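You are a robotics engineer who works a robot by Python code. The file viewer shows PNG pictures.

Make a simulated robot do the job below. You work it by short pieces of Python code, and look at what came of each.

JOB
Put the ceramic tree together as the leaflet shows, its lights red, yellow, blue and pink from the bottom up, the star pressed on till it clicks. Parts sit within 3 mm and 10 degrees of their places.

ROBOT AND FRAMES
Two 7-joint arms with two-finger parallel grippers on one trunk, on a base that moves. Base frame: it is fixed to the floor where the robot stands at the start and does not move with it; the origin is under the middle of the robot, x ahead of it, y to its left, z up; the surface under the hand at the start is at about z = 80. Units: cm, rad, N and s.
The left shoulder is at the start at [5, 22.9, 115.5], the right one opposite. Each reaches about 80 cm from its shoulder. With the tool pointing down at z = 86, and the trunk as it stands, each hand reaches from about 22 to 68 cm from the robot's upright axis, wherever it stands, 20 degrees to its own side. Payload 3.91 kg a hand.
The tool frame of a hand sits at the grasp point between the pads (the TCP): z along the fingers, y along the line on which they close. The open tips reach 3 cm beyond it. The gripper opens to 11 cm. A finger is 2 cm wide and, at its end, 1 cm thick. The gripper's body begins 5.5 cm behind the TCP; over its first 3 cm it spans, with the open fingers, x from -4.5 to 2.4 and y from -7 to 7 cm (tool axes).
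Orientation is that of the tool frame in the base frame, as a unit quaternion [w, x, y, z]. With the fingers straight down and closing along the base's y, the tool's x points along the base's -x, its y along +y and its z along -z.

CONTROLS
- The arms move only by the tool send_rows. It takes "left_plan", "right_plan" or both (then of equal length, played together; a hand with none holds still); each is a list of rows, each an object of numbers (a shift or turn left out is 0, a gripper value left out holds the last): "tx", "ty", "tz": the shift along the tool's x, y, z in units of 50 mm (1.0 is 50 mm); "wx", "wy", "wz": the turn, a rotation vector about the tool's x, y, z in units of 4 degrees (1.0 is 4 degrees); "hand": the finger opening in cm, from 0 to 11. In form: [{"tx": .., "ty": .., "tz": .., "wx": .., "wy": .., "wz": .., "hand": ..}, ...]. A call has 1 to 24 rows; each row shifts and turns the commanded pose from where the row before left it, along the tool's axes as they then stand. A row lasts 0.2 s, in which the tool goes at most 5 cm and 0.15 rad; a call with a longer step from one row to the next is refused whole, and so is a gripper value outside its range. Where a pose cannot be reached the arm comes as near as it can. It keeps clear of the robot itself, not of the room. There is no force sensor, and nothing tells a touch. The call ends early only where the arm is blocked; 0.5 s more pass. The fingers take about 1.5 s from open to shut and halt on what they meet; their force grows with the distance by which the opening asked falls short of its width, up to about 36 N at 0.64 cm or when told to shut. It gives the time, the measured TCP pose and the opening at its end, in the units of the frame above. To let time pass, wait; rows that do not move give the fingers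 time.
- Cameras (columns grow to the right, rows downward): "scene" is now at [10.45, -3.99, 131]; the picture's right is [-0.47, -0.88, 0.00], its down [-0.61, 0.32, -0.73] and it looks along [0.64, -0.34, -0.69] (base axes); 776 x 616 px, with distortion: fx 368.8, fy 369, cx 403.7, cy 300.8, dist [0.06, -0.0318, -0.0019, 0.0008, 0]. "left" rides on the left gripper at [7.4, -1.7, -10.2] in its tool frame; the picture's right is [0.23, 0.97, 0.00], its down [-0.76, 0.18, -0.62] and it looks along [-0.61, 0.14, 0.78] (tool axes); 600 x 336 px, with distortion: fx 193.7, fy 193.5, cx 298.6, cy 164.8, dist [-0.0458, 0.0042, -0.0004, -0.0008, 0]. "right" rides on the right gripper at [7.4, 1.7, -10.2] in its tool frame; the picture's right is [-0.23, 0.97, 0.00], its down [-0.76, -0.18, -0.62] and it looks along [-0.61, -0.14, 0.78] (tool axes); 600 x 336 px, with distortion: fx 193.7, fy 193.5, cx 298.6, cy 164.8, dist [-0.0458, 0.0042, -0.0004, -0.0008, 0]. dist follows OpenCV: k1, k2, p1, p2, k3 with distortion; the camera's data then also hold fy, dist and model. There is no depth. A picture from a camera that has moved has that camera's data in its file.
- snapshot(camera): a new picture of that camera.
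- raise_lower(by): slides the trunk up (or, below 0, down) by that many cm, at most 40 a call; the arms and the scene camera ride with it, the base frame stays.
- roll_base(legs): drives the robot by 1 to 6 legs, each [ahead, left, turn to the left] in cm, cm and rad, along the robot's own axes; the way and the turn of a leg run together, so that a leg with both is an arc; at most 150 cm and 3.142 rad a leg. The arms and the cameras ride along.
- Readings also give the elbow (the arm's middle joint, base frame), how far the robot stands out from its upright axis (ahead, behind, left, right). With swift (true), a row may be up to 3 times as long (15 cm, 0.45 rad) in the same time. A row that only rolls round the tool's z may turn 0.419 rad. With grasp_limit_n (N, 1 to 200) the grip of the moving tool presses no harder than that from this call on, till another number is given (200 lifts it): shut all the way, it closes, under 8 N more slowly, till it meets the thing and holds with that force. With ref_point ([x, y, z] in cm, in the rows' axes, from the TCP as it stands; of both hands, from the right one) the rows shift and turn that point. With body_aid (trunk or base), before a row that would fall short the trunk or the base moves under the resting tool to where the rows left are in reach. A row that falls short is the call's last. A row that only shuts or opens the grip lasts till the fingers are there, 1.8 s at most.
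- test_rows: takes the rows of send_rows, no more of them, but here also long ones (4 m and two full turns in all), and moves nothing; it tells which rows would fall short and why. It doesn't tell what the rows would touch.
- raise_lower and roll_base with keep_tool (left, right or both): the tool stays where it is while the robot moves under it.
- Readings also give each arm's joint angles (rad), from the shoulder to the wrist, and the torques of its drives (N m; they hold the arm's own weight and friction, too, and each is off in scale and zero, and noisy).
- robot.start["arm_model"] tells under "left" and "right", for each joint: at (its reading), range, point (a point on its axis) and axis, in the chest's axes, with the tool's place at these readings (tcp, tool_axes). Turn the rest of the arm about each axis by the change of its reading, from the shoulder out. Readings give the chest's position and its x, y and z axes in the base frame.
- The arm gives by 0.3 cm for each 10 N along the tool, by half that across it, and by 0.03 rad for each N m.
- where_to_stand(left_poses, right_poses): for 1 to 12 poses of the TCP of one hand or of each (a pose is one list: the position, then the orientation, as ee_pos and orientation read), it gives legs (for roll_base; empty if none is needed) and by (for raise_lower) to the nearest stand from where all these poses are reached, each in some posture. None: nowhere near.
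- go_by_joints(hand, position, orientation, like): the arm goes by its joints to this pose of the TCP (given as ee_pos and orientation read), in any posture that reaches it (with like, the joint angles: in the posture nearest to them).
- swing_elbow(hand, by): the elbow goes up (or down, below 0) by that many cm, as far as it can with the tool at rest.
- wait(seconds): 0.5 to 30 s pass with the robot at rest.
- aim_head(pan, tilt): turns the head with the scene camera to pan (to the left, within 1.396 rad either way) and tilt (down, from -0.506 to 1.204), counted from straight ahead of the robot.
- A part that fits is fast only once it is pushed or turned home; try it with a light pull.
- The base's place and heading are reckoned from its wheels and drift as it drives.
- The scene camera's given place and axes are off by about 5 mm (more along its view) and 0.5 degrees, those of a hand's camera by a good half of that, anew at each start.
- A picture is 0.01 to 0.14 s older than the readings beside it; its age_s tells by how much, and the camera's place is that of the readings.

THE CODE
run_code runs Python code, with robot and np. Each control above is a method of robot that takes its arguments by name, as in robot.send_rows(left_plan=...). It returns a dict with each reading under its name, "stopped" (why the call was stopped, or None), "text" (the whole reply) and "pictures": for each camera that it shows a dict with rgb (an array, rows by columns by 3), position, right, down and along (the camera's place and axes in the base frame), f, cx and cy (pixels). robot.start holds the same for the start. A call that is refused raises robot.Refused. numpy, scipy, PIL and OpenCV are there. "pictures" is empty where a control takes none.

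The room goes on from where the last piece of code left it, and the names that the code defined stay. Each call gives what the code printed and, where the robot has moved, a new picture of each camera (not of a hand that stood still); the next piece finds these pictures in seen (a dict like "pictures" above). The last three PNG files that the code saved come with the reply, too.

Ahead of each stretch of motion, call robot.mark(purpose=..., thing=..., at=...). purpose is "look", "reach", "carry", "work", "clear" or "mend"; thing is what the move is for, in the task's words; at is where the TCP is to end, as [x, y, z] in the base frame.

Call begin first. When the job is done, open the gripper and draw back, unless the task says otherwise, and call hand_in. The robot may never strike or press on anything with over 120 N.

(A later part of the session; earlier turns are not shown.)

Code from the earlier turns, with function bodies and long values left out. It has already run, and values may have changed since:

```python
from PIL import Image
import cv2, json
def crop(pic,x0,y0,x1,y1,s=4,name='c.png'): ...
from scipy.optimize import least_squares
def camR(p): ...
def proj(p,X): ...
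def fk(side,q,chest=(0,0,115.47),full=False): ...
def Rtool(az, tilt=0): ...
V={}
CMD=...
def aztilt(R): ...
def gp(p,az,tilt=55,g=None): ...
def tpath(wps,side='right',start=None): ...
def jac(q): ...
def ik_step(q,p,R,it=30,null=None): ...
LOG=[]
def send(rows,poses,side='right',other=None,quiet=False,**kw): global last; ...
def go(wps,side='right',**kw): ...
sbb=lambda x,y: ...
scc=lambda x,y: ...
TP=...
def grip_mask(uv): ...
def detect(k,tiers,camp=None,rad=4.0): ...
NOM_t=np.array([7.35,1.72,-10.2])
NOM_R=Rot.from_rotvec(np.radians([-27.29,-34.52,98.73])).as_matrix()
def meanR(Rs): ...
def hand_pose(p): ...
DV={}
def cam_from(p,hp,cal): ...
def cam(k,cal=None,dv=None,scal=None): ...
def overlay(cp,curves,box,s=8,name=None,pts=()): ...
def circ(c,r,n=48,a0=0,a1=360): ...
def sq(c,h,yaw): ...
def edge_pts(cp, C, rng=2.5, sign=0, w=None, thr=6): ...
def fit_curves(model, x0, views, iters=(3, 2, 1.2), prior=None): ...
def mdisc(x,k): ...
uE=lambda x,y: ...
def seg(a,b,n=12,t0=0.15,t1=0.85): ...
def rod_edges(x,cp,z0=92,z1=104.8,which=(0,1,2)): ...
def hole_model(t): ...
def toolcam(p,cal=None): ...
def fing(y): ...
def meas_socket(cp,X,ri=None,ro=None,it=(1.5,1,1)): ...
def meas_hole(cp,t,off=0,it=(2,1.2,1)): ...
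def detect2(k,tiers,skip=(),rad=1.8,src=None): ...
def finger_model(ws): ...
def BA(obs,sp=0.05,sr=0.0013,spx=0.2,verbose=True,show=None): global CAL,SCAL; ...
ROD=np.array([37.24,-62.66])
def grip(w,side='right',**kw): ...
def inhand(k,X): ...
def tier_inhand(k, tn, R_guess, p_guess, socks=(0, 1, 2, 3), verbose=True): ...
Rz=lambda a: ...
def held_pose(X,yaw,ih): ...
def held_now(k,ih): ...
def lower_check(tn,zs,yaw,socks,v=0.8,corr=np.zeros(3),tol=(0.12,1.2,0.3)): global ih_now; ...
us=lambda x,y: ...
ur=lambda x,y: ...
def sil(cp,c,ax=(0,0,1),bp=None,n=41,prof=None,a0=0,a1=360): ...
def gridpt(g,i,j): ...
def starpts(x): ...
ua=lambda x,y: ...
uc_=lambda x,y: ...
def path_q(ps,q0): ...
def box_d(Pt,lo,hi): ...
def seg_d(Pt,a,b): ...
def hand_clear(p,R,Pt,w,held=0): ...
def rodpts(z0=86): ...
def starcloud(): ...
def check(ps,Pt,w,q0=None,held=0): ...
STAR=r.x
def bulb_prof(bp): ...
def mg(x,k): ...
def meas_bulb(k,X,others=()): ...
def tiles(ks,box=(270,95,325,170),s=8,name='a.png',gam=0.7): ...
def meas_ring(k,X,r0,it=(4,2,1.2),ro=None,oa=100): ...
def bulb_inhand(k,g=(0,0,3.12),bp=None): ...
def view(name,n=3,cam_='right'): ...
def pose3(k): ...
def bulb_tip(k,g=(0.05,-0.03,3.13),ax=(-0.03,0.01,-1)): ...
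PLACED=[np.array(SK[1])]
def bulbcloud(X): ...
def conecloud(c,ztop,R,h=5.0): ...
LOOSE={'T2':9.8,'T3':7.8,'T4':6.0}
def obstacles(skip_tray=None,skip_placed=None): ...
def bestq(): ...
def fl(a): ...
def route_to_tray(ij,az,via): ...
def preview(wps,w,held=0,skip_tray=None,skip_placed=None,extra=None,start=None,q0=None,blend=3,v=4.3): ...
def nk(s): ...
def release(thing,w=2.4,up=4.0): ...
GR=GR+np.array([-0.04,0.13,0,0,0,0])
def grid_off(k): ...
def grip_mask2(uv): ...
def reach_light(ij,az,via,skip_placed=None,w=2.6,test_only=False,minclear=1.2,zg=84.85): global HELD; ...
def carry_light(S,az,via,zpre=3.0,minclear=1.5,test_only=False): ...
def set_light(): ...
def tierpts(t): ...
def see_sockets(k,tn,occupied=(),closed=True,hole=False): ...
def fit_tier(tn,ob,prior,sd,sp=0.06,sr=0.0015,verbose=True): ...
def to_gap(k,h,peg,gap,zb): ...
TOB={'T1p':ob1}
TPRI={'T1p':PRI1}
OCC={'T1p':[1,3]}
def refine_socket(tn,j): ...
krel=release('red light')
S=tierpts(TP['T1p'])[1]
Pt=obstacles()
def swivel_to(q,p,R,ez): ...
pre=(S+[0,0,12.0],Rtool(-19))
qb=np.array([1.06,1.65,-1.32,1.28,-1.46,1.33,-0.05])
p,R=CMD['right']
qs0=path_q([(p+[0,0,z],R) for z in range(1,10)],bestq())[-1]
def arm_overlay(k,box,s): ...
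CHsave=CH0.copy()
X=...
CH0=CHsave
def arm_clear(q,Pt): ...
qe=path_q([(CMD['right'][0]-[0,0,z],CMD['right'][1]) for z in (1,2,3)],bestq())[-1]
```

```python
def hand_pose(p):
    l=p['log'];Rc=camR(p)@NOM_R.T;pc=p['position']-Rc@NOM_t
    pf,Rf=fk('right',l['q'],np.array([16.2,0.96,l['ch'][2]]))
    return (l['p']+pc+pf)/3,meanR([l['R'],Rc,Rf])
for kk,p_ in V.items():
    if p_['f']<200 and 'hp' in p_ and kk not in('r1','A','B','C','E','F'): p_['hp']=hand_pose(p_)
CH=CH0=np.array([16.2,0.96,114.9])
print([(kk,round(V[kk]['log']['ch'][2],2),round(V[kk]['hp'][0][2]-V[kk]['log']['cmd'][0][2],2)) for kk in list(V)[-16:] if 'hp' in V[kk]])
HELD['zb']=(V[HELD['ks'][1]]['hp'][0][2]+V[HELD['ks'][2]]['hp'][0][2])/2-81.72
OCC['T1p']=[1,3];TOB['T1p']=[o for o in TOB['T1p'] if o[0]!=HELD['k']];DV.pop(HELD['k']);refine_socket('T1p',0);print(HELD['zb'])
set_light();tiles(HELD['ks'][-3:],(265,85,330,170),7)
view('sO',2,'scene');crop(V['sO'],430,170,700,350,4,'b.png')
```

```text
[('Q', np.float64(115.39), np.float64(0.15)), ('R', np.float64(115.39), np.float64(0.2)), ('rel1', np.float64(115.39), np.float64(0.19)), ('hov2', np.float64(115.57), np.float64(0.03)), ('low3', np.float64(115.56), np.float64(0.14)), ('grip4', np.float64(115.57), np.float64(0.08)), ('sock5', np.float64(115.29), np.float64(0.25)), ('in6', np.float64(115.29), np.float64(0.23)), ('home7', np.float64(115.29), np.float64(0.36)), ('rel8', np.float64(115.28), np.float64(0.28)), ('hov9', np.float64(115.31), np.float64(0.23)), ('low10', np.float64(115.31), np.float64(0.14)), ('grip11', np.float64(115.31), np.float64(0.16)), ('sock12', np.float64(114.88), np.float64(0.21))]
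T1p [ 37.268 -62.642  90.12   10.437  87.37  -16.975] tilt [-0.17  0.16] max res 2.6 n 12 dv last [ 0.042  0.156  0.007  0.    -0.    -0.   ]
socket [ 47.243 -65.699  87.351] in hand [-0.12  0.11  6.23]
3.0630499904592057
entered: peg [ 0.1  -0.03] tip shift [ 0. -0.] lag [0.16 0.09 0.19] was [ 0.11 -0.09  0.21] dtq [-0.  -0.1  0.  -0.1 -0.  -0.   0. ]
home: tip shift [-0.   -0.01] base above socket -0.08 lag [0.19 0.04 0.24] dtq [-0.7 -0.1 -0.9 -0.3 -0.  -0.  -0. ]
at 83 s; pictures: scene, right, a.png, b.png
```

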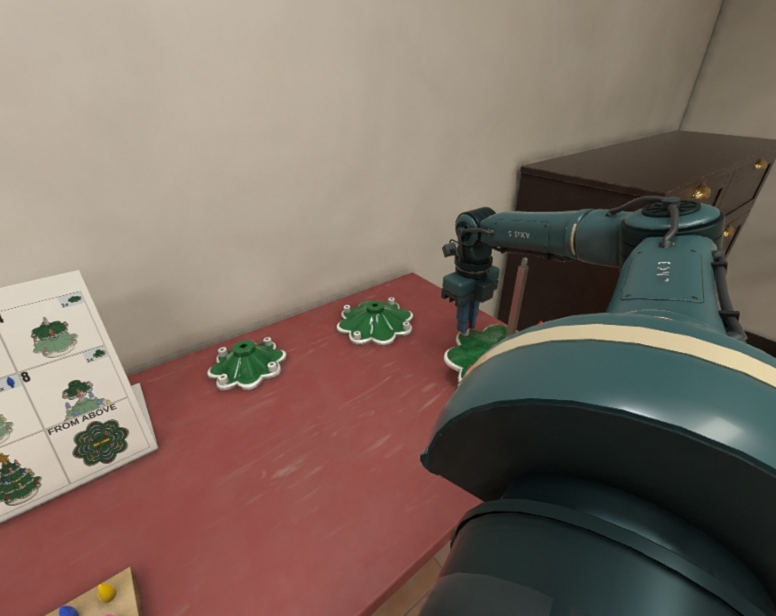

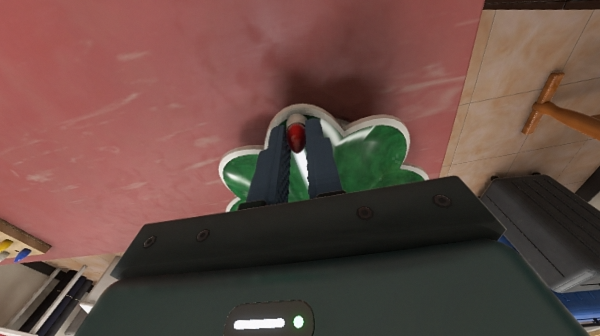

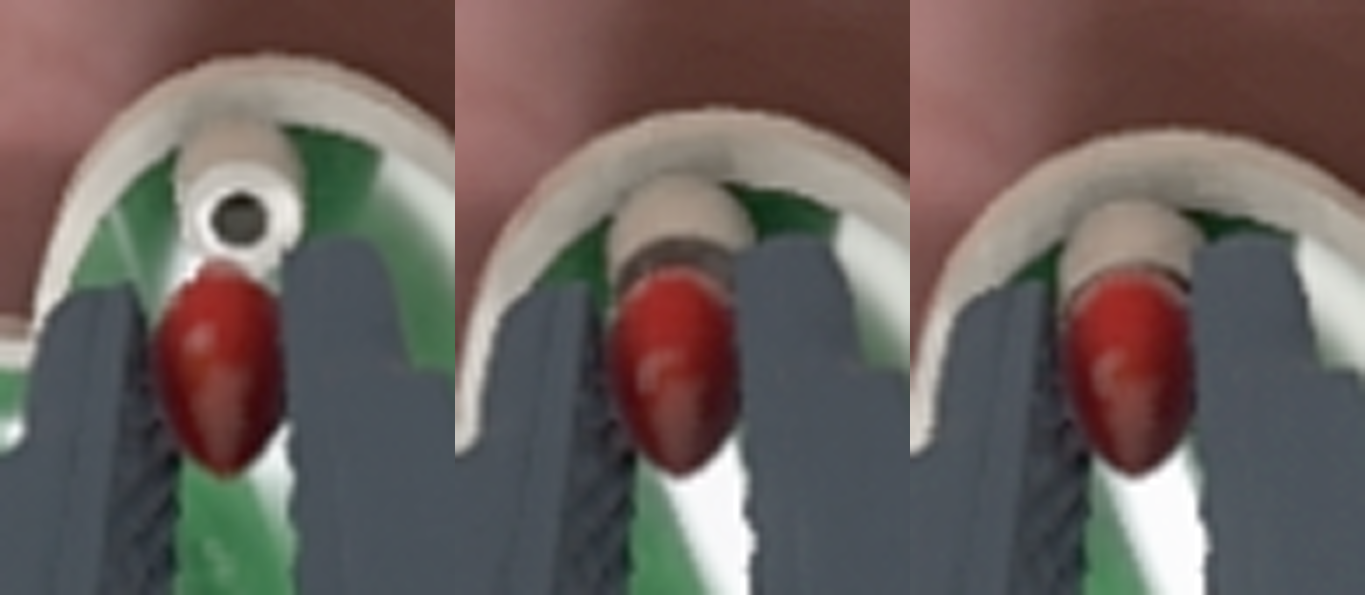

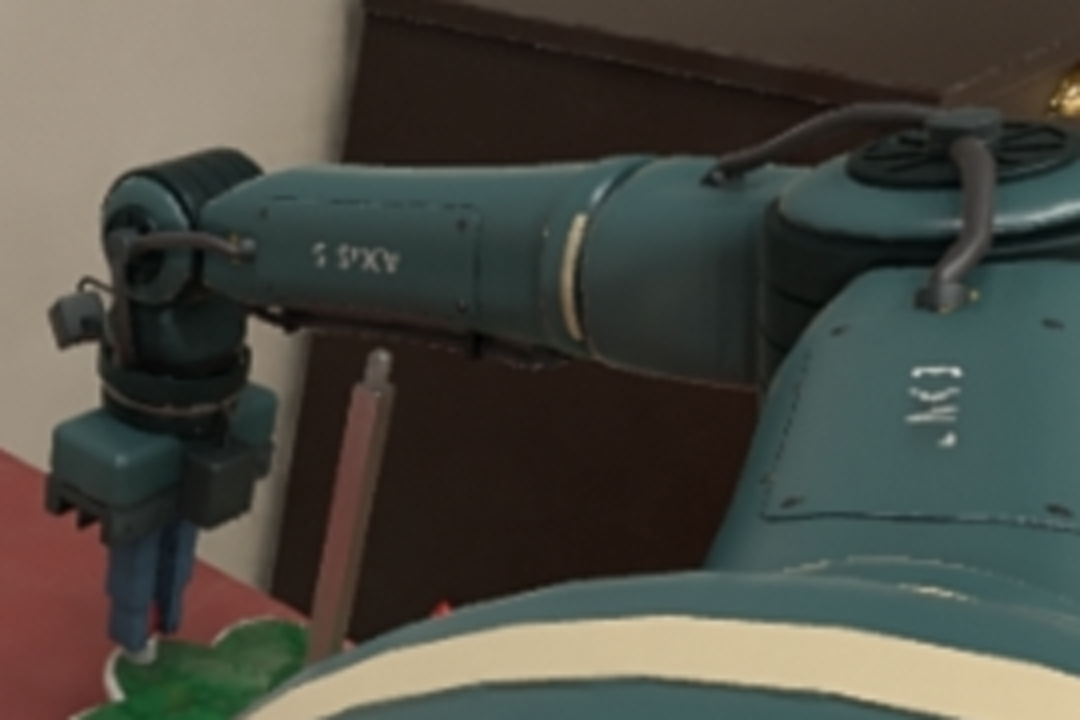

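```python
def star_edges(x,cp):
    a,b=starpts(x);y=np.radians(x[3]);nn=np.array([np.sin(y),-np.cos(y),0]);c=np.array(x[:3]);out=[]
    camp=cp['position'];front=(camp-c)@nn
    for i in range(10):
        if i in(4,5):continue
        e=a[i+1]-a[i];nr=np.cross(e,nn);nr/=np.linalg.norm(nr);mid=(a[i]+a[i+1]+b[i]+b[i+1])/4
        if nr@(mid-c)<0: nr=-nr
        vis=nr@(camp-mid)>0
        for P_,fv in((a,front<-x[6]),(b,front>x[6])):
            if fv!=vis and (fv or i in(0,1,8,9)): out.append(seg(P_[i],P_[i+1],8,0.25,0.85) if i%2 else seg(P_[i],P_[i+1],8,0.15,0.75))
    return out
def star_curves(x): a,b=starpts(x);return [(a,(255,0,0)),(b,(0,255,255))]
ks=['s1','L','hov2','hov9','low10'];vs={k:cam(k) for k in ks}
def box_for(cp,X,m=12):
    uv=proj(cp,X);c=(uv.min(0)+uv.max(0))/2;return (int(c[0]-60),int(c[1]-50),int(c[0]+60),int(c[1]+50))
x0=np.array([63.3,16.1,85.7,71.3,3.7,1.55,0.55]);sel_={k:None for k in ks}
def ms(x,k):
    ref=star_edges(x0,vs[k]);cur=star_edges(x,vs[k])
    return [(c,dict(thr=6)) for c in (cur if len(cur)==len(ref) else ref)]
xs,e,n=fit_curves(ms,x0,vs,(4,3,2,1.2));print(xs,e,n)
Image.fromarray(np.vstack([np.hstack([overlay(vs[k],star_curves(xs),box_for(vs[k],starpts(xs)[0]),4) for k in kk]) for kk in (ks[:3],ks[2:])])).save('a.png')
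```

```text
[63.005 14.309 84.234 78.025 -3.709  4.102  0.736] 0.49999999955223573 119
at 83 s; pictures: a.png
```

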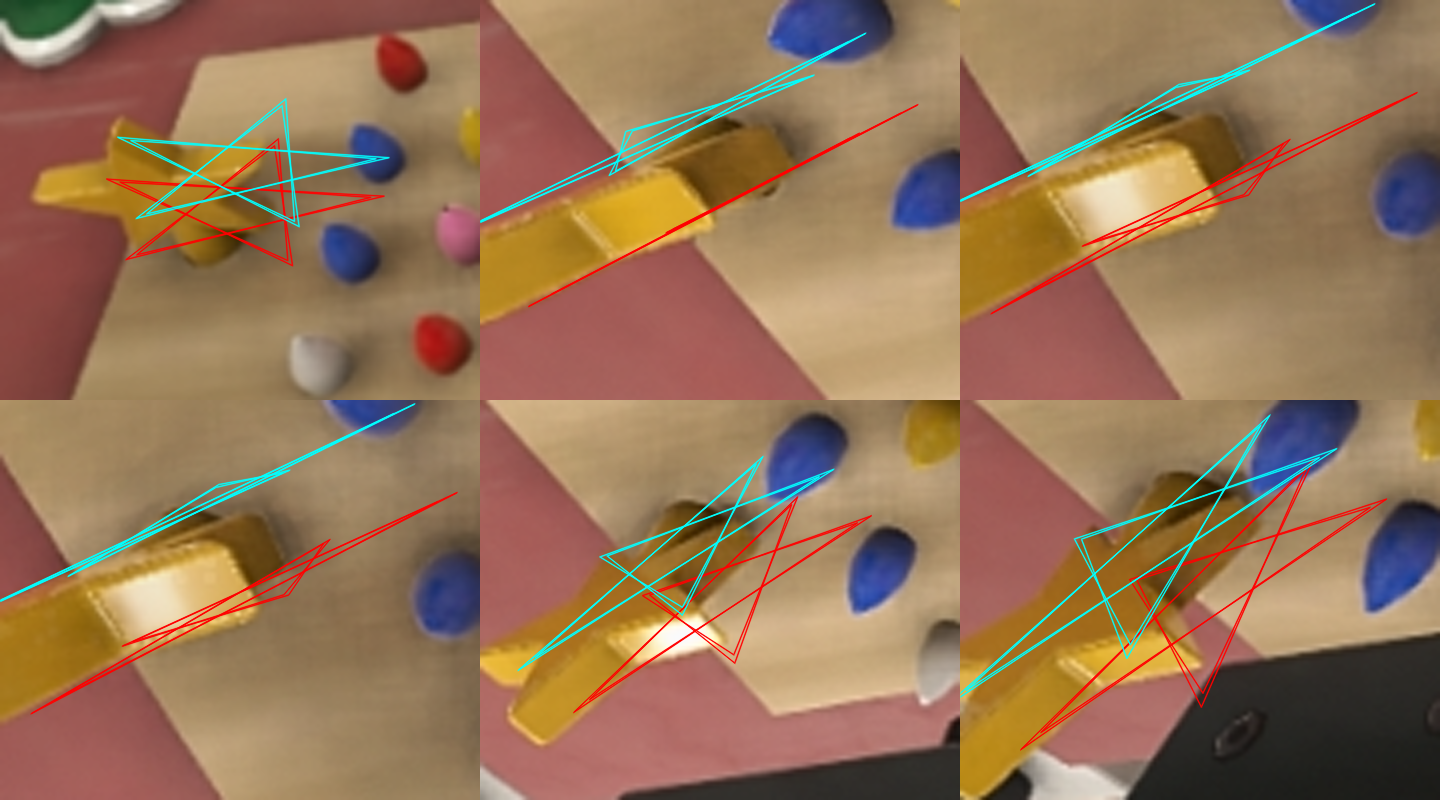

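```python
a=overlay(vs['hov9'],star_curves(STAR),(60,125,180,225),6);b=overlay(vs['L'],star_curves(STAR),(25,55,145,155),6)
c=overlay(vs['s1'],star_curves(STAR),(90,380,210,480),6);d=overlay(vs['hov2'],star_curves(STAR),(70,50,190,150),6)
Image.fromarray(np.vstack([np.hstack([a,b]),np.hstack([c,d])])).save('a.png')
```

```text
at 83 s; pictures: a.png
```

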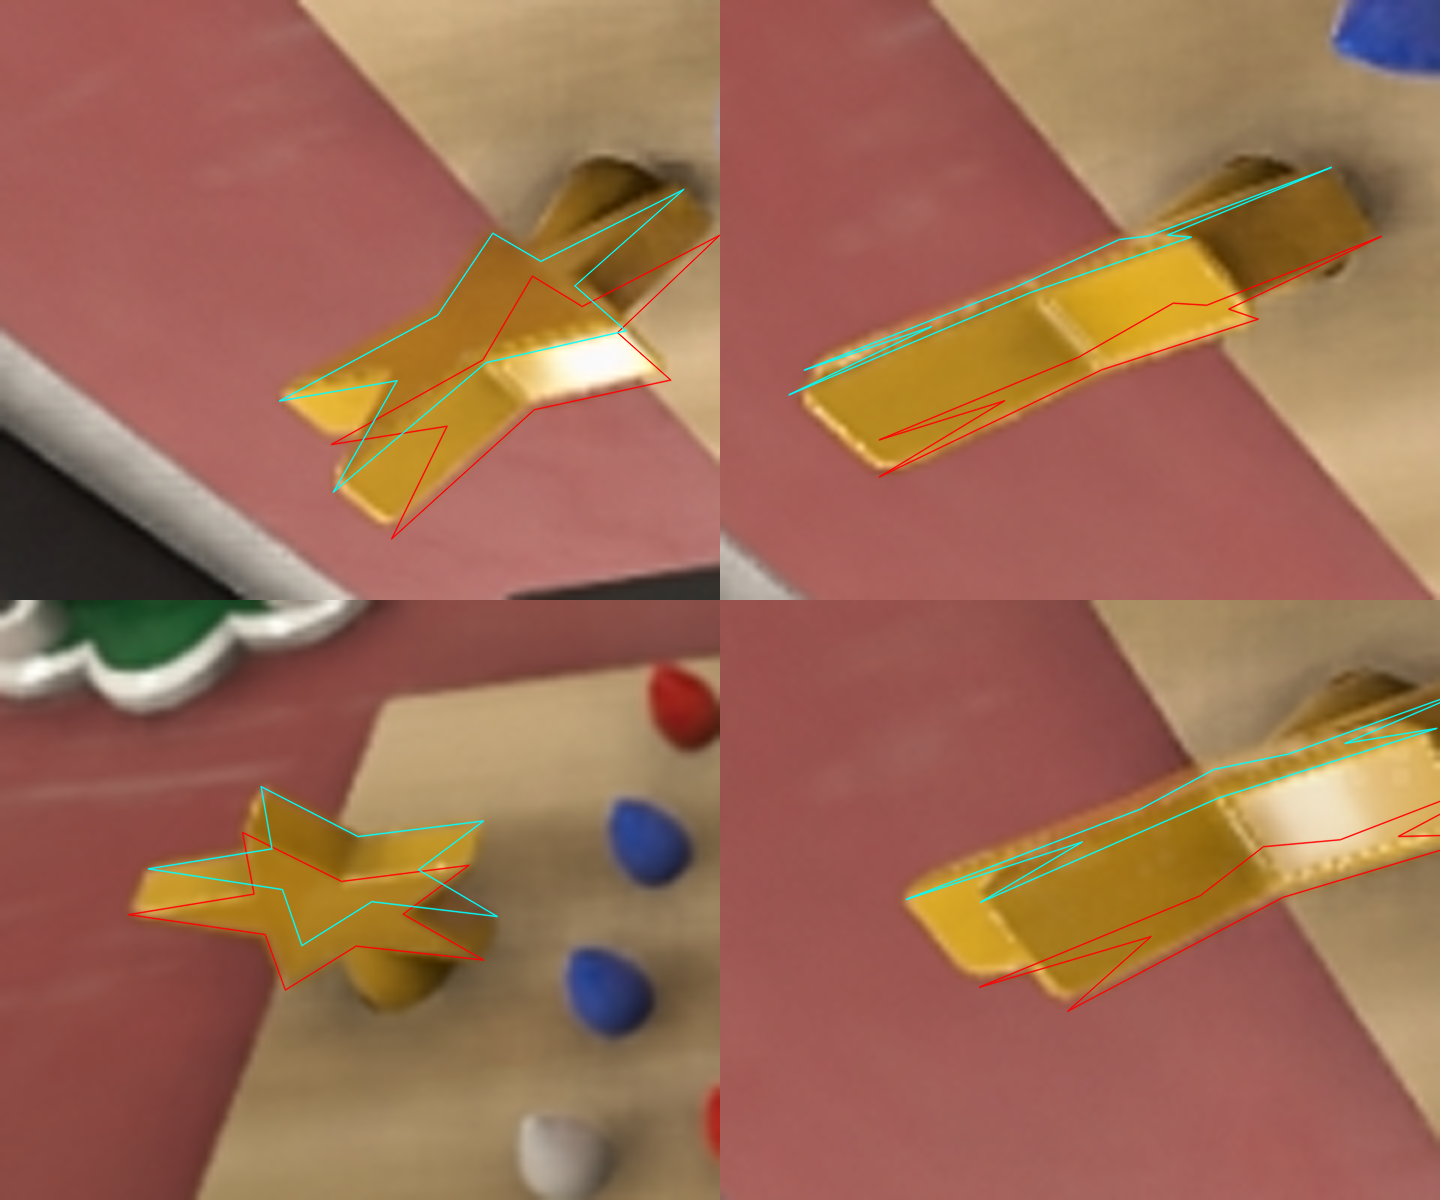

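```python
krel=release('red light');p,R=CMD['right']
via=[(p+[0,0,7],R),((50,-56,98.5),Rtool(-19)),((57,-22,97),Rtool(-30)),((65,4,95),Rtool(-50))]
reach_light((3,0),-50,via,skip_placed=2)
S=tierpts(TP['T1p'])[3]
viaS2=[((60,0,95),Rtool(-50)),((48,-32,98),Rtool(-50)),((34,-48,98.5),Rtool(-55)),((26.5,-55,98),Rtool(-55))]
carry_light(S,-55,viaS2,test_only=True)
tiles([krel]+HELD['ks'],(265,85,330,170),5)
```

```text
released: tip shift (array([-0.199, -0.111]), 0.1731878855527427, 15)
22 rows; {'fing': 0.4, 'fing2': 0.8, 'body': 2.6, 'cam': 8.9, 'wrist': 5.4, 'arm': 2.0} q_end [ 1.22 -0.16 -1.36  0.9  -2.    1.56  1.9 ] margin 0.15
every row is in reach
t 88.4 p [66.82  9.96 88.89] dp [-0.04  0.18  0.19] dr [-0.005 -0.002  0.005] w 2.56 q [ 1.34 -0.15 -1.44  0.94 -1.86  1.57  1.94] el [ 51. -15. 108.] ch [16.3, 0.85, 115.25]
grid offset [0.08 0.02] 14 [0.03 0.01] lag [-0.04  0.21  0.15]
before closing: tip offset [ 0.139 -0.021] 0.18 28 tcp z 84.84 lag [-0.12  0.18  0.13]
gripped: w 1.39 tip offset [0.236 0.003] 0.29 31
23 rows; {'fing': 0.6, 'fing2': 1.5, 'body': 3.3, 'cam': 1.6, 'wrist': 5.6, 'held': -0.4, 'arm': 7.1} q_end [ 1.36  2.31 -1.7   1.91 -1.53  1.26  0.54] margin 0.13
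every row is in reach
at 91 s; pictures: scene, right, a.png
```

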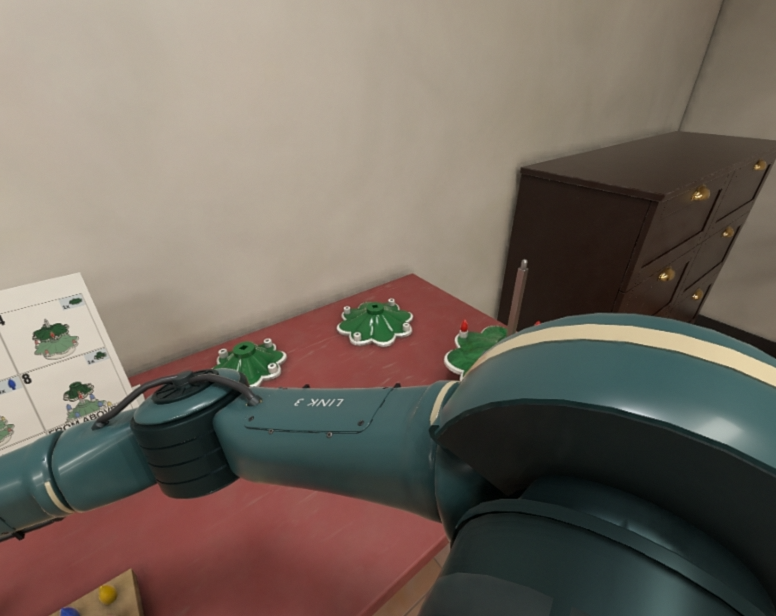

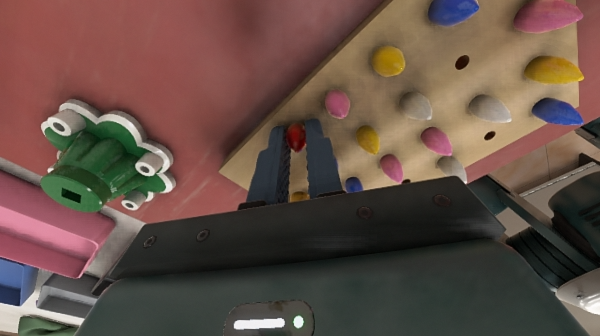

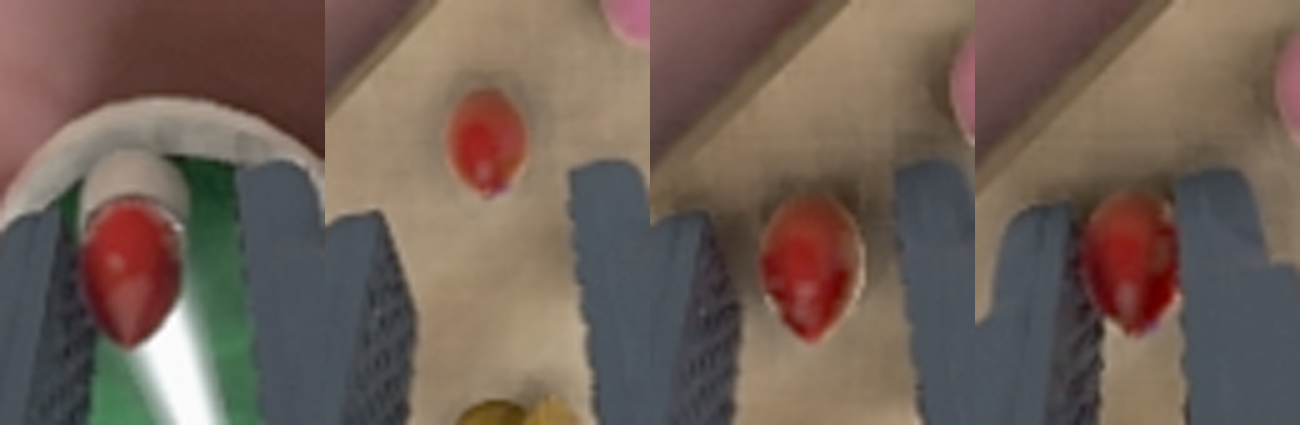

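```python
kh=[k for k in V if k.startswith('home')][-1];print(kh,krel);pose3(kh);pose3(krel)
def shift(a,b,box):
    x0,y0,x1,y1=box;A=cv2.cvtColor(V[a]['rgb'],cv2.COLOR_RGB2GRAY).astype(np.float32);B=cv2.cvtColor(V[b]['rgb'],cv2.COLOR_RGB2GRAY).astype(np.float32)
    Wm=np.array([[1,0,x0],[0,1,y0]],np.float32);_,Wm=cv2.findTransformECC(A[y0:y1,x0:x1],B,Wm,cv2.MOTION_TRANSLATION,(3,100,1e-6),None,3);return (Wm[:,2]-[x0,y0]).round(2)
for nm,b in dict(table=(440,20,520,150),tray=(2,225,60,265),rimL=(215,140,255,185),rimR=(345,105,415,150)).items(): print(nm,shift(kh,krel,b))
for a,b in [('R','rel1'),('home7','rel8')]: print(a,shift(a,b,(335,95,390,150)))
Image.fromarray(np.vstack([cv2.resize(V[k]['rgb'][90:200,200:430],None,fx=5,fy=5,interpolation=cv2.INTER_CUBIC) for k in (kh,krel)])).save('a.png')
```

```text
home14 rel15
home14 read [ 0.2  -0.01  0.3 ] cam [0.24 0.1  0.2 ] fk [0.14 0.03 0.25]
rel15 read [ 0.18 -0.    0.28] cam [0.22 0.11 0.18] fk [0.11 0.06 0.29]
table [ 0.18 -0.05]
tray [-0.29  0.18]
rimL [-0.82  2.25]
rimR [-2.76 -2.46]
R [0.24 0.53]
home7 [-0.3  -0.39]
at 91 s; pictures: a.png
```

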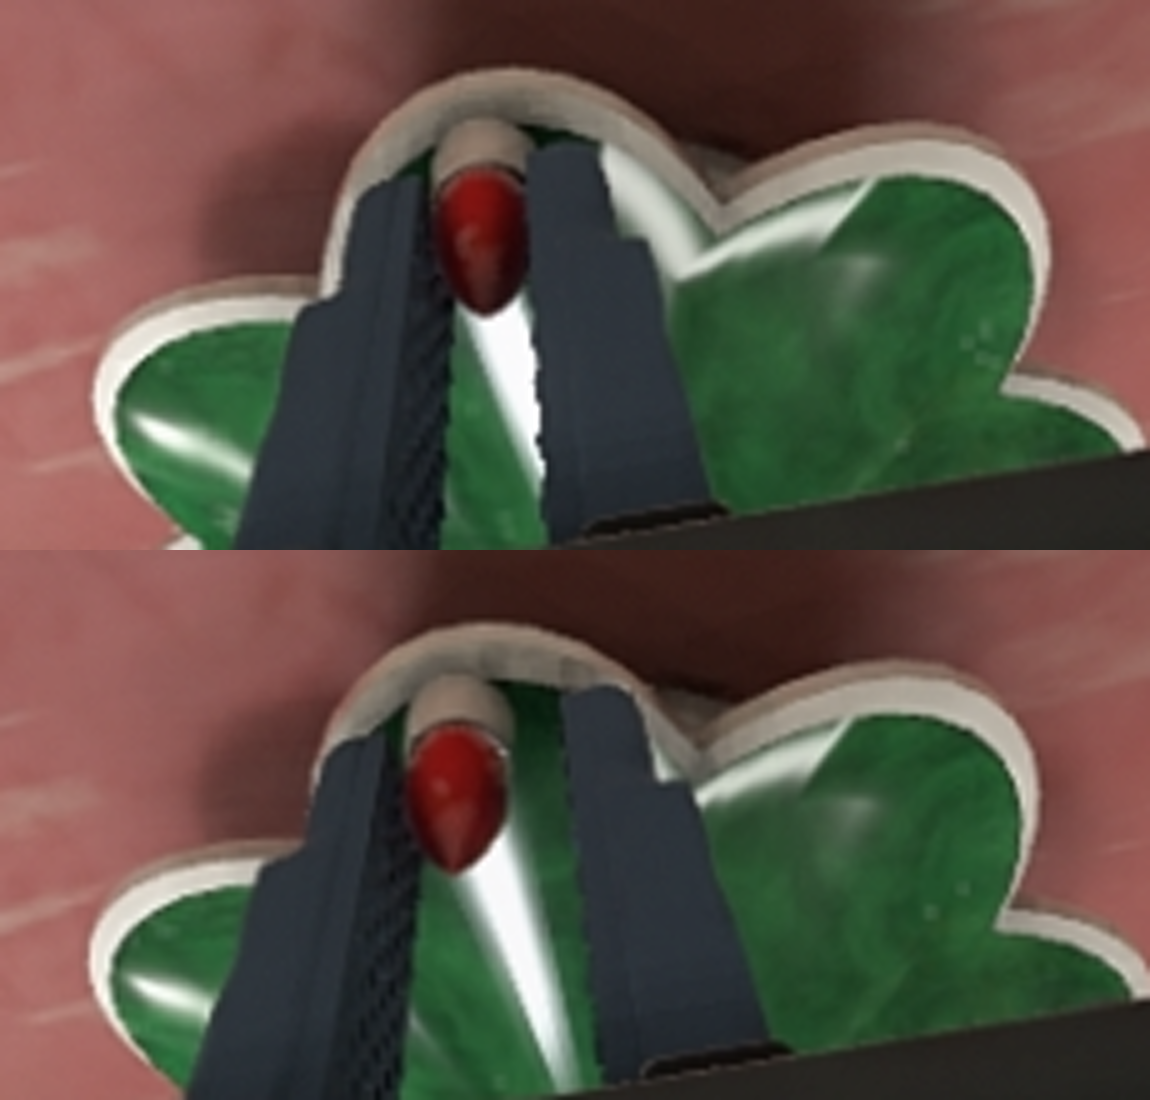

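```python
cK=dict(cam('K'),mask=False)
def mrod(x,k): return [(c,dict(thr=1.5)) for c in rod_edges(x,cK,92,99.5)]
for y0 in (-15,-17,-19):
    print(fit_curves(mrod,[37.25,-62.65,0.58,y0],{'K':cK},(4,3,2),prior=[0.03,0.03,0.1,100]))
xk,e,n=fit_curves(mrod,[37.25,-62.65,0.58,-17],{'K':cK},(4,3,2),prior=[0.03,0.03,0.1,100])
c2=dict(cK,rgb=(255*(cK['rgb']/255.)**0.6).astype(np.uint8))
overlay(c2,[(c[::13],(0,255,0)) for c in rod_edges(xk,cK,90.12,96)]+[(sq([xk[0],xk[1],90.12],0.63,-16.94),(255,0,0))],(180,0,330,165),7,'a.png');
for k in ['sE','sJ','sK','sN','sO']:
    cS=cam(k)
    try: print(k,fit_curves(lambda x,_:[(c,dict(thr=1.5)) for c in rod_edges(x,cS,94,100 if k=='sJ' else 104.5)],[37.25,-62.65,0.58,-17],{'s':cS},(2,1.5,1),prior=[0.1,0.1,0.1,100]))
    except Exception as ex: print(k,ex)
```

```text
(array([ 37.258, -62.658,   0.573, -17.659]), 0.10053316810823769, 124)
(array([ 37.258, -62.658,   0.573, -17.721]), 0.0988293847489276, 124)
(array([ 37.258, -62.658,   0.573, -17.677]), 0.10136221876250157, 124)
sE (array([ 37.298, -62.64 ,   0.591, -16.677]), 0.09760706018027357, 124)
sJ (array([ 37.332, -62.637,   0.587, -16.762]), 0.09904548939628946, 124)
sK (array([ 37.33 , -62.637,   0.591, -15.898]), 0.10031573784631961, 123)
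sN (array([ 37.331, -62.637,   0.591, -16.572]), 0.0972095526181744, 124)
sO (array([ 37.33 , -62.637,   0.59 , -16.402]), 0.09907713674528894, 124)
at 91 s; pictures: a.png
```

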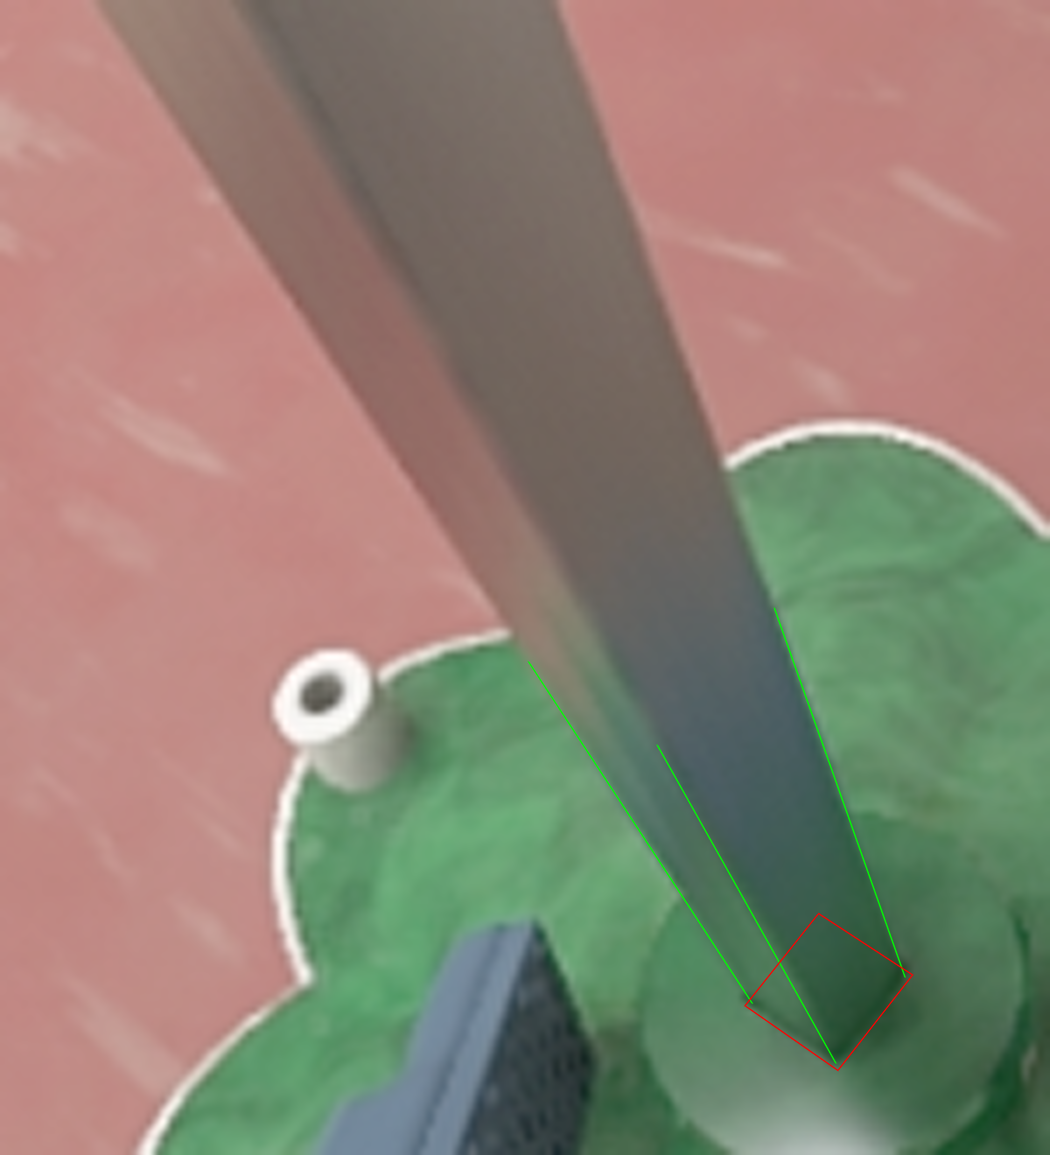

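```python
TPRI['T1p']=[37.26,-62.65,90.12,10.435,87.35,-15.0,0,0];TOB['T1p']=[];TP['T1p']=np.array(TPRI['T1p'],float)
S=tierpts(TP['T1p'])[3];PLACED[:]=[tierpts(TP['T1p'])[j] for j in (2,4,1)]
viaS2=[((60,0,96),Rtool(-50)),((48,-32,100),Rtool(-52)),((33,-48.5,101),Rtool(-60)),((26.8,-55,100),Rtool(-60))]
carry_light(S,-57,viaS2,zpre=3.5)
refine_socket('T1p',2)
tiles(HELD['ks'][-2:],(265,85,330,170),8)
```

```text
24 rows; {'fing': 0.5, 'fing2': 1.5, 'body': 3.4, 'cam': 2.5, 'wrist': 5.5, 'held': -0.6, 'arm': 7.1} q_end [ 1.43  2.32 -1.72  1.9  -1.56  1.31  0.56] margin 0.14
every row is in reach
t 96.7 p [ 27.55 -60.05  93.68] dp [ 0.37 -0.1   0.33] dr [-0.003  0.004 -0.004] w 1.33 q [ 1.44  2.33 -1.64  1.9  -1.54  1.39  0.57] el [  1. -46. 118.] ch [16.16, 0.96, 115.48]
socket [ 27.282 -60.041  87.35 ] vs model [ 0.1  -0.09] r 0.374 0.09 33 in hand [-0.11  0.19  6.27] | tip [0.169 0.022] 0.12 30 w 1.33
T1p [ 37.301 -62.661  90.12   10.432  87.335 -14.825] tilt [-0.08 -0.3 ] max res 0.7 n 1 dv last [-0.041  0.011  0.011  0.     0.    -0.   ]
socket [ 27.228 -59.995  87.279] in hand [-0.15  0.18  6.35]
at 97 s; pictures: scene, right, a.png
```

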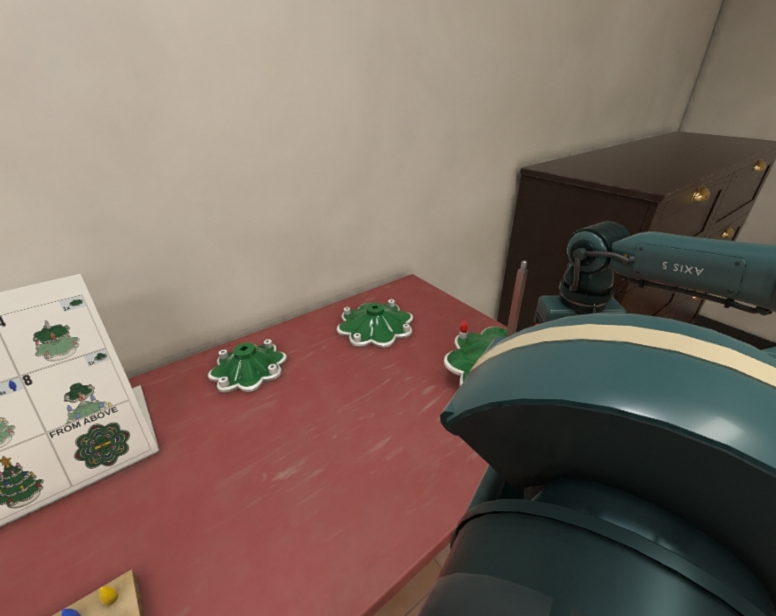

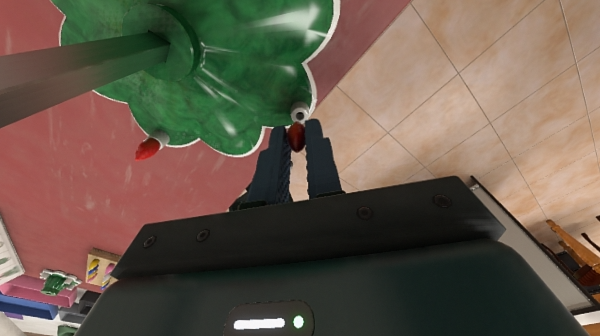

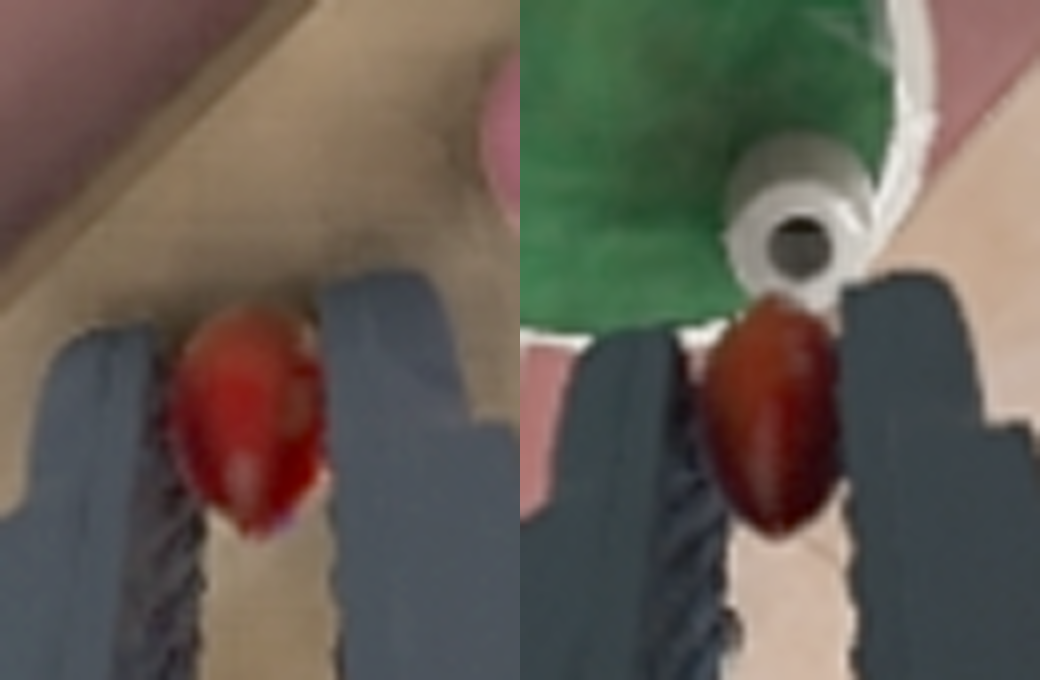

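```python
def set_light(shift_=(0,0,0),endgap=0.02):
    H=HELD;assert H['ok'];d=H['d2']
    peg=(0.04+d[0]+0.7*(3.13-H['zb'])*-1*-1*-1*-1*(-1)*(-1) if False else 0.04+d[0]+0.7*(3.13-H['zb']),-0.02-0.7*d[1])
    peg=(0.04+d[0]-0.7*(H['zb']-3.13),-0.02-0.7*d[1])
    p1=to_gap(H['k'],H['h'],peg,0.62,H['zb']);Rc=CMD['right'][1]
    go([(p1+[0,0,1.1],Rc),(p1,Rc)],v=0.7,quiet=True);k=nk('in');view(k,2);H['ks'].append(k)
    d3,e,n=bulb_tip(k);lag=V[k]['hp'][0]-p1;l0=V[H['k']]['hp'][0]-V[H['k']]['log']['cmd'][0]
    gap=V[k]['hp'][0][2]-H['zb']-H['S'][2]
    print('entered: peg',np.round(peg,2),'gap %.2f'%gap,'tip shift',(d3-d).round(2),'lag',lag.round(2),'was',l0.round(2),'dtq',(LOG[-1]['tq']-LOG[-2]['tq']).round(1))
    assert np.abs(d3-d).max()<0.12 and lag[2]-l0[2]<0.25 and lag[2]<0.45
    dz=(gap+0.62)/2-endgap;wps=[(p1-[0,0,dz]+shift_,Rc)]
    if np.any(shift_): wps=[(p1-[0,0,dz*0.7],Rc)]+wps
    go(wps,v=0.33,quiet=True);k=nk('home');view(k,2);H['ks'].append(k)
    d4,e,n=bulb_tip(k);print('home: tip shift',(d4-d).round(2),'base above socket %.2f'%(V[k]['hp'][0][2]-H['zb']-H['S'][2]),'lag',(V[k]['hp'][0]-CMD['right'][0]).round(2),'dtq',(LOG[-1]['tq']-LOG[-2]['tq']).round(1))
    PLACED.append(np.array(H['h'])+shift_)
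print(HELD['zb'],HELD['d2'],HELD['ok'])
```

```text
3.099913002431748 [0.169 0.022] True
at 97 s; pictures: none, as the robot has not moved
```

```python
tang=np.array([0.28,0.96,0])
set_light(shift_=tang*0.5)
krel=release('red light')
def yaw_from_bulbs(k,js,tn):
    out=[]
    for j in js:
        S=tierpts(TP[tn])[j+1];Xm,e,n=meas_bulb(k,S-[0,0,0.03]);out.append((j,Xm[:2].round(2).tolist(),round(np.degrees(np.arctan2(*(Xm[:2]-TP[tn][:2])[::-1]))-90*j,1),round(e,2),n))
    return out
TP['T1p'][5]=-17;print(yaw_from_bulbs(krel,[1,2],'T1p'))
tiles(HELD['ks'][-2:]+[krel],(265,85,330,170),7)
```

```text
entered: peg [ 0.23 -0.04] gap 0.60 tip shift [-0.03 -0.04] lag [0.21 0.15 0.22] was [ 0.34 -0.07  0.27] dtq [-1.3  1.4 -1.3  0.2 -0.1  0.4 -0.1]
home: tip shift [-0.03 -0.03] base above socket 0.07 lag [0.19 0.   0.28] dtq [ 0.2 -0.5 -1.4  0.6  0.1 -0.   0. ]
released: tip shift (array([ 0.175, -0.048]), 0.25833649079868365, 31)
[(1, [40.39, -52.69], np.float64(-17.2), 0.22, 40), (2, [27.2, -59.54], np.float64(-17.2), 0.22, 26)]
at 101 s; pictures: scene, right, a.png
```

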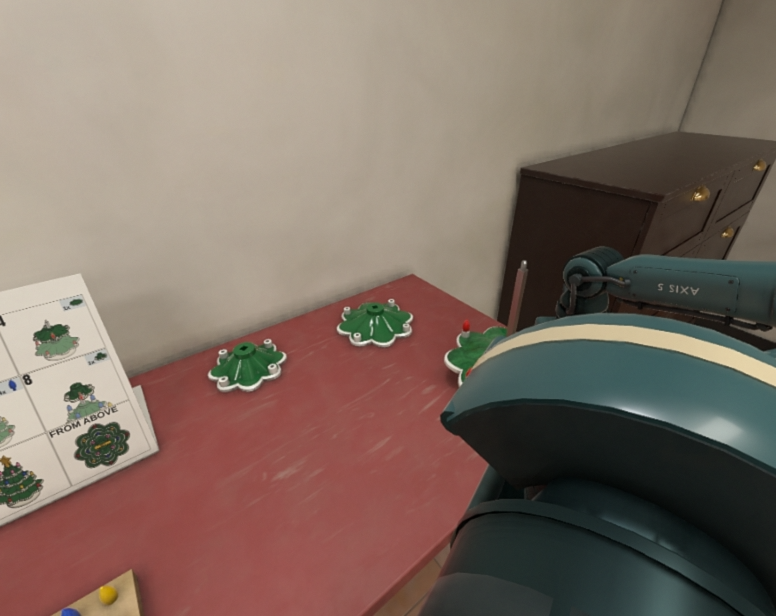

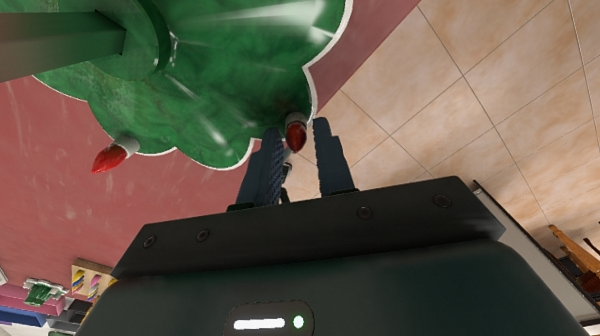

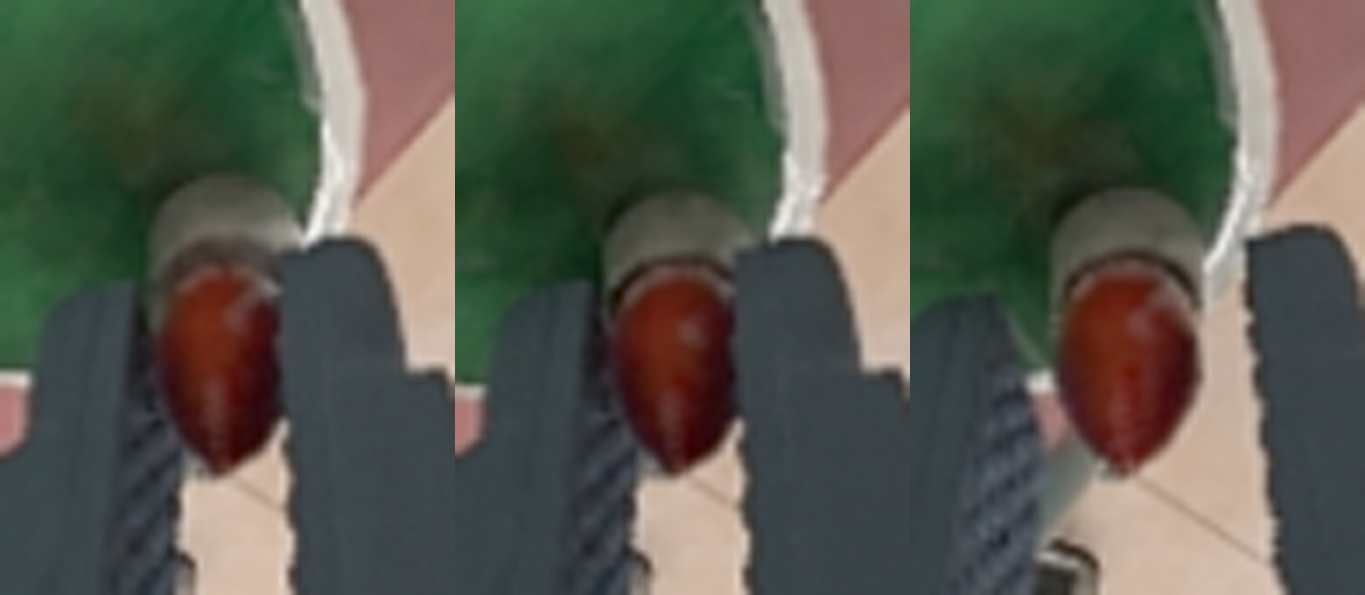

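```python
PLACED[:]=[tierpts(TP['T1p'])[j] for j in (2,4,1,3)]
def plan_tier(tn,azg,via,zseat,rot,via2,show=True,skip_placed=None):
    t=TP[tn];R_=LOOSE.pop(tn)
    wps=via+[gp((t[0],t[1],t[2]+8),azg),gp((t[0],t[1],t[2]+3.5),azg)];g=gp((t[0],t[1],t[2]+0.28),azg)
    try:
        rows,ps,m,q=preview(wps,2.6,skip_placed=skip_placed,extra=[g])
        w2=[gp((t[0],t[1],t[2]+6),azg)]+via2+[gp((*ROD,114),azg+rot),gp((*ROD,112.6),azg+rot)];e2=gp((*ROD,zseat+0.28),azg+rot)
        _,_,m2,q2=preview(w2,4.2,start=g,q0=q,extra=[e2]);print(tpath(wps+[g]+w2+[e2]))
    finally: LOOSE[tn]=R_
    return wps
p,R=CMD['right'];t=TP['T2']
for azg,rot in [(-30,21.5),(-40,21.5),(-66.5,111.5),(-80,111.5)]:
    print(azg)
    plan_tier('T2',azg,[(p+[0,0,8],R),((33,-48.5,101),Rtool(-60)),((50,-43,100),Rtool(azg*0.6-24,15)),gp((68,-57,97),azg,45)],95.1,rot,[gp((66,-66,108),azg+rot*0.2),gp((54,-65,114.5),azg+rot*0.6)],skip_placed=3)
```

```text
-30
19 rows; {'fing': 1.5, 'fing2': 4.1, 'body': 5.2, 'cam': 1.1, 'wrist': 5.9, 'arm': 5.1} q_end [ 0.96  1.34 -1.38  1.23 -2.56  0.39  1.2 ] margin 0.19
15 rows; {'fing': 1.4, 'fing2': 1.5, 'body': 4.2, 'cam': 3.4, 'wrist': 6.6, 'arm': 5.0} q_end [ 1.92  2.58 -1.79  1.89 -1.28  0.83 -0.72] margin -0.01
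every row is in reach
-40
19 rows; {'fing': 1.5, 'fing2': 4.1, 'body': 5.2, 'cam': 1.1, 'wrist': 5.9, 'arm': 6.4} q_end [ 0.96  1.29 -1.36  1.25 -2.68  0.6   1.4 ] margin 0.18
15 rows; {'fing': 1.5, 'fing2': 1.6, 'body': 4.2, 'cam': 3.4, 'wrist': 6.6, 'arm': 6.3} q_end [ 1.87  2.61 -1.81  2.01 -1.51  0.69 -0.4 ] margin -0.05
right hand would fall short: row 13 (row 13: joint 2 at its end (1 is at the shoulder); short by 8.3 cm and 0.0 rad; another posture of the arm reaches the last pose; with body_aid the robot looks for a place from which the rows are in reach)
-66.5
19 rows; {'fing': 1.5, 'fing2': 4.1, 'body': 5.2, 'cam': 1.1, 'wrist': 5.9, 'arm': 7.2} q_end [ 1.04  1.09 -1.34  1.12 -2.72  1.08  1.63] margin 0.14
19 rows; {'fing': 1.3, 'fing2': 1.5, 'body': 4.0, 'cam': 3.4, 'wrist': 6.4, 'arm': 7.1} q_end [ 1.86  2.08 -1.87  1.14 -0.73  1.62 -1.73] margin 0.12
every row is in reach
-80
19 rows; {'fing': 1.5, 'fing2': 4.1, 'body': 5.2, 'cam': 1.1, 'wrist': 5.9, 'arm': 7.4} q_end [ 1.11  0.94 -1.36  0.93 -2.7   1.24  1.71] margin 0.16
19 rows; {'fing': 1.3, 'fing2': 1.6, 'body': 4.0, 'cam': 3.4, 'wrist': 6.4, 'arm': 7.4} q_end [ 1.98  2.25 -1.81  1.34 -0.88  1.47 -1.47] margin 0.17
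every row is in reach
at 101 s; pictures: scene
```

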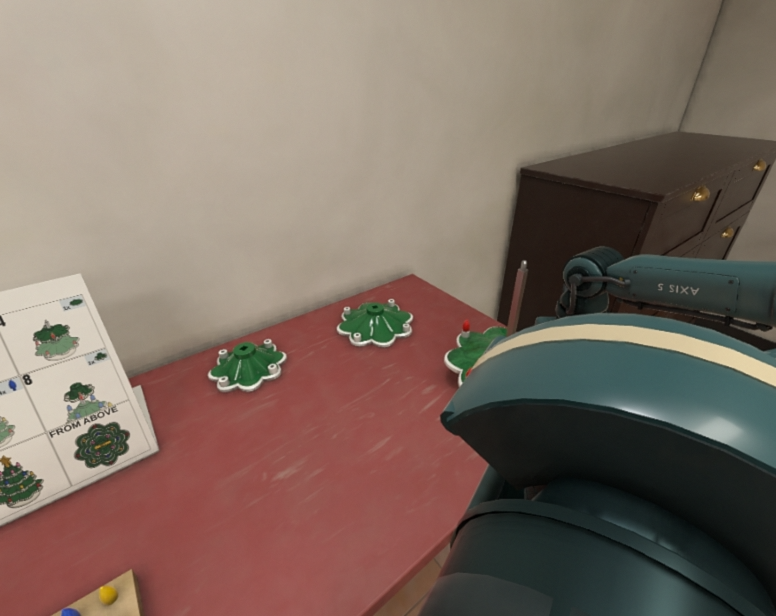

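```python
azg=-80
def reach_tier(tn,azg,via,thing,skip_placed=None,w=7.0):
    t=TP[tn];R_=LOOSE.pop(tn)
    wps=via+[gp((t[0],t[1],t[2]+8),azg),gp((t[0],t[1],t[2]+3.5),azg)];g=gp((t[0],t[1],t[2]+0.28),azg)
    try:
        rows,ps,m,q=preview(wps,2.6,skip_placed=skip_placed,extra=[g]);t_=tpath(wps+[g]);print(t_)
        assert t_.startswith('every') and min(v[0] for kk,v in m.items() if kk in('body','cam','wrist','arm'))>1.5
    except Exception: LOOSE[tn]=R_;raise
    for i,rw in enumerate(rows):
        if i>=len(rows)-9: rw['hand']=w
    robot.mark(purpose="reach",thing=thing,at=fl(g[0]));send(rows,ps);k=nk('thov');view(k,3);return k
k=reach_tier('T2',azg,[(p+[0,0,8],R),((26.6,-55,100.5),Rtool(-60)),((33,-47.5,101.5),Rtool(-62)),((50,-43,100),Rtool(-72,15)),gp((68,-57,97),azg,45)],"second tier",skip_placed=3)
def refine_loose(tn,k,sd=(0.15,0.15,0.05,0.015,0.05,3,0.002,0.002)):
    t=np.array(TP[tn][:6]);ob=see_sockets(k,tn,closed=False,hole=True);print([o[2] for o in ob])
    dz=t[2]-t[4];pos,Rh=V[k]['hp']
    def f(x): 
        return np.r_[((proj(cam(k),tierpts(np.r_[x[0],x[1],x[2],t[3],x[2]-dz,x[3]])[[o[2] for o in ob]])-np.array([o[3] for o in ob]))/0.15).ravel(),(x[2]-t[2])/0.08]
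    r=least_squares(f,[t[0],t[1],t[2],t[5]]);x=r.x;print('tier seen at',x,'model',t[[0,1,2,5]],'res',np.abs(r.fun).max().round(1),'lag',(pos-CMD['right'][0]).round(2));return x
xt=refine_loose('T2',k)
cp=cam(k);overlay(cp,[(circ(xt[:3],2.1),(255,0,0)),(circ(xt[:3]-[0,0,1.0],2.1),(255,255,0))],(260,110,360,200),9,'a.png');
```

```text
19 rows; {'fing': 1.5, 'fing2': 4.1, 'body': 5.2, 'cam': 3.1, 'wrist': 5.9, 'arm': 7.3} q_end [ 1.09  0.94 -1.32  0.93 -2.72  1.25  1.7 ] margin 0.13
every row is in reach
t 104.9 p [ 70.16 -63.74  90.01] dp [-0.17  0.23  0.23] dr [0.002 0.001 0.007] w 6.98 q [ 1.11  0.98 -1.29  1.01 -2.72  1.31  1.66] el [ 38. -46. 108.] ch [16.19, 0.9, 115.75]
[0, 4]
tier seen at [ 70.59  -65.681  85.121   6.502] model [ 70.617 -65.62   85.107   6.493] res 0.2 lag [-0.13  0.25  0.16]
at 105 s; pictures: scene, right, a.png
```

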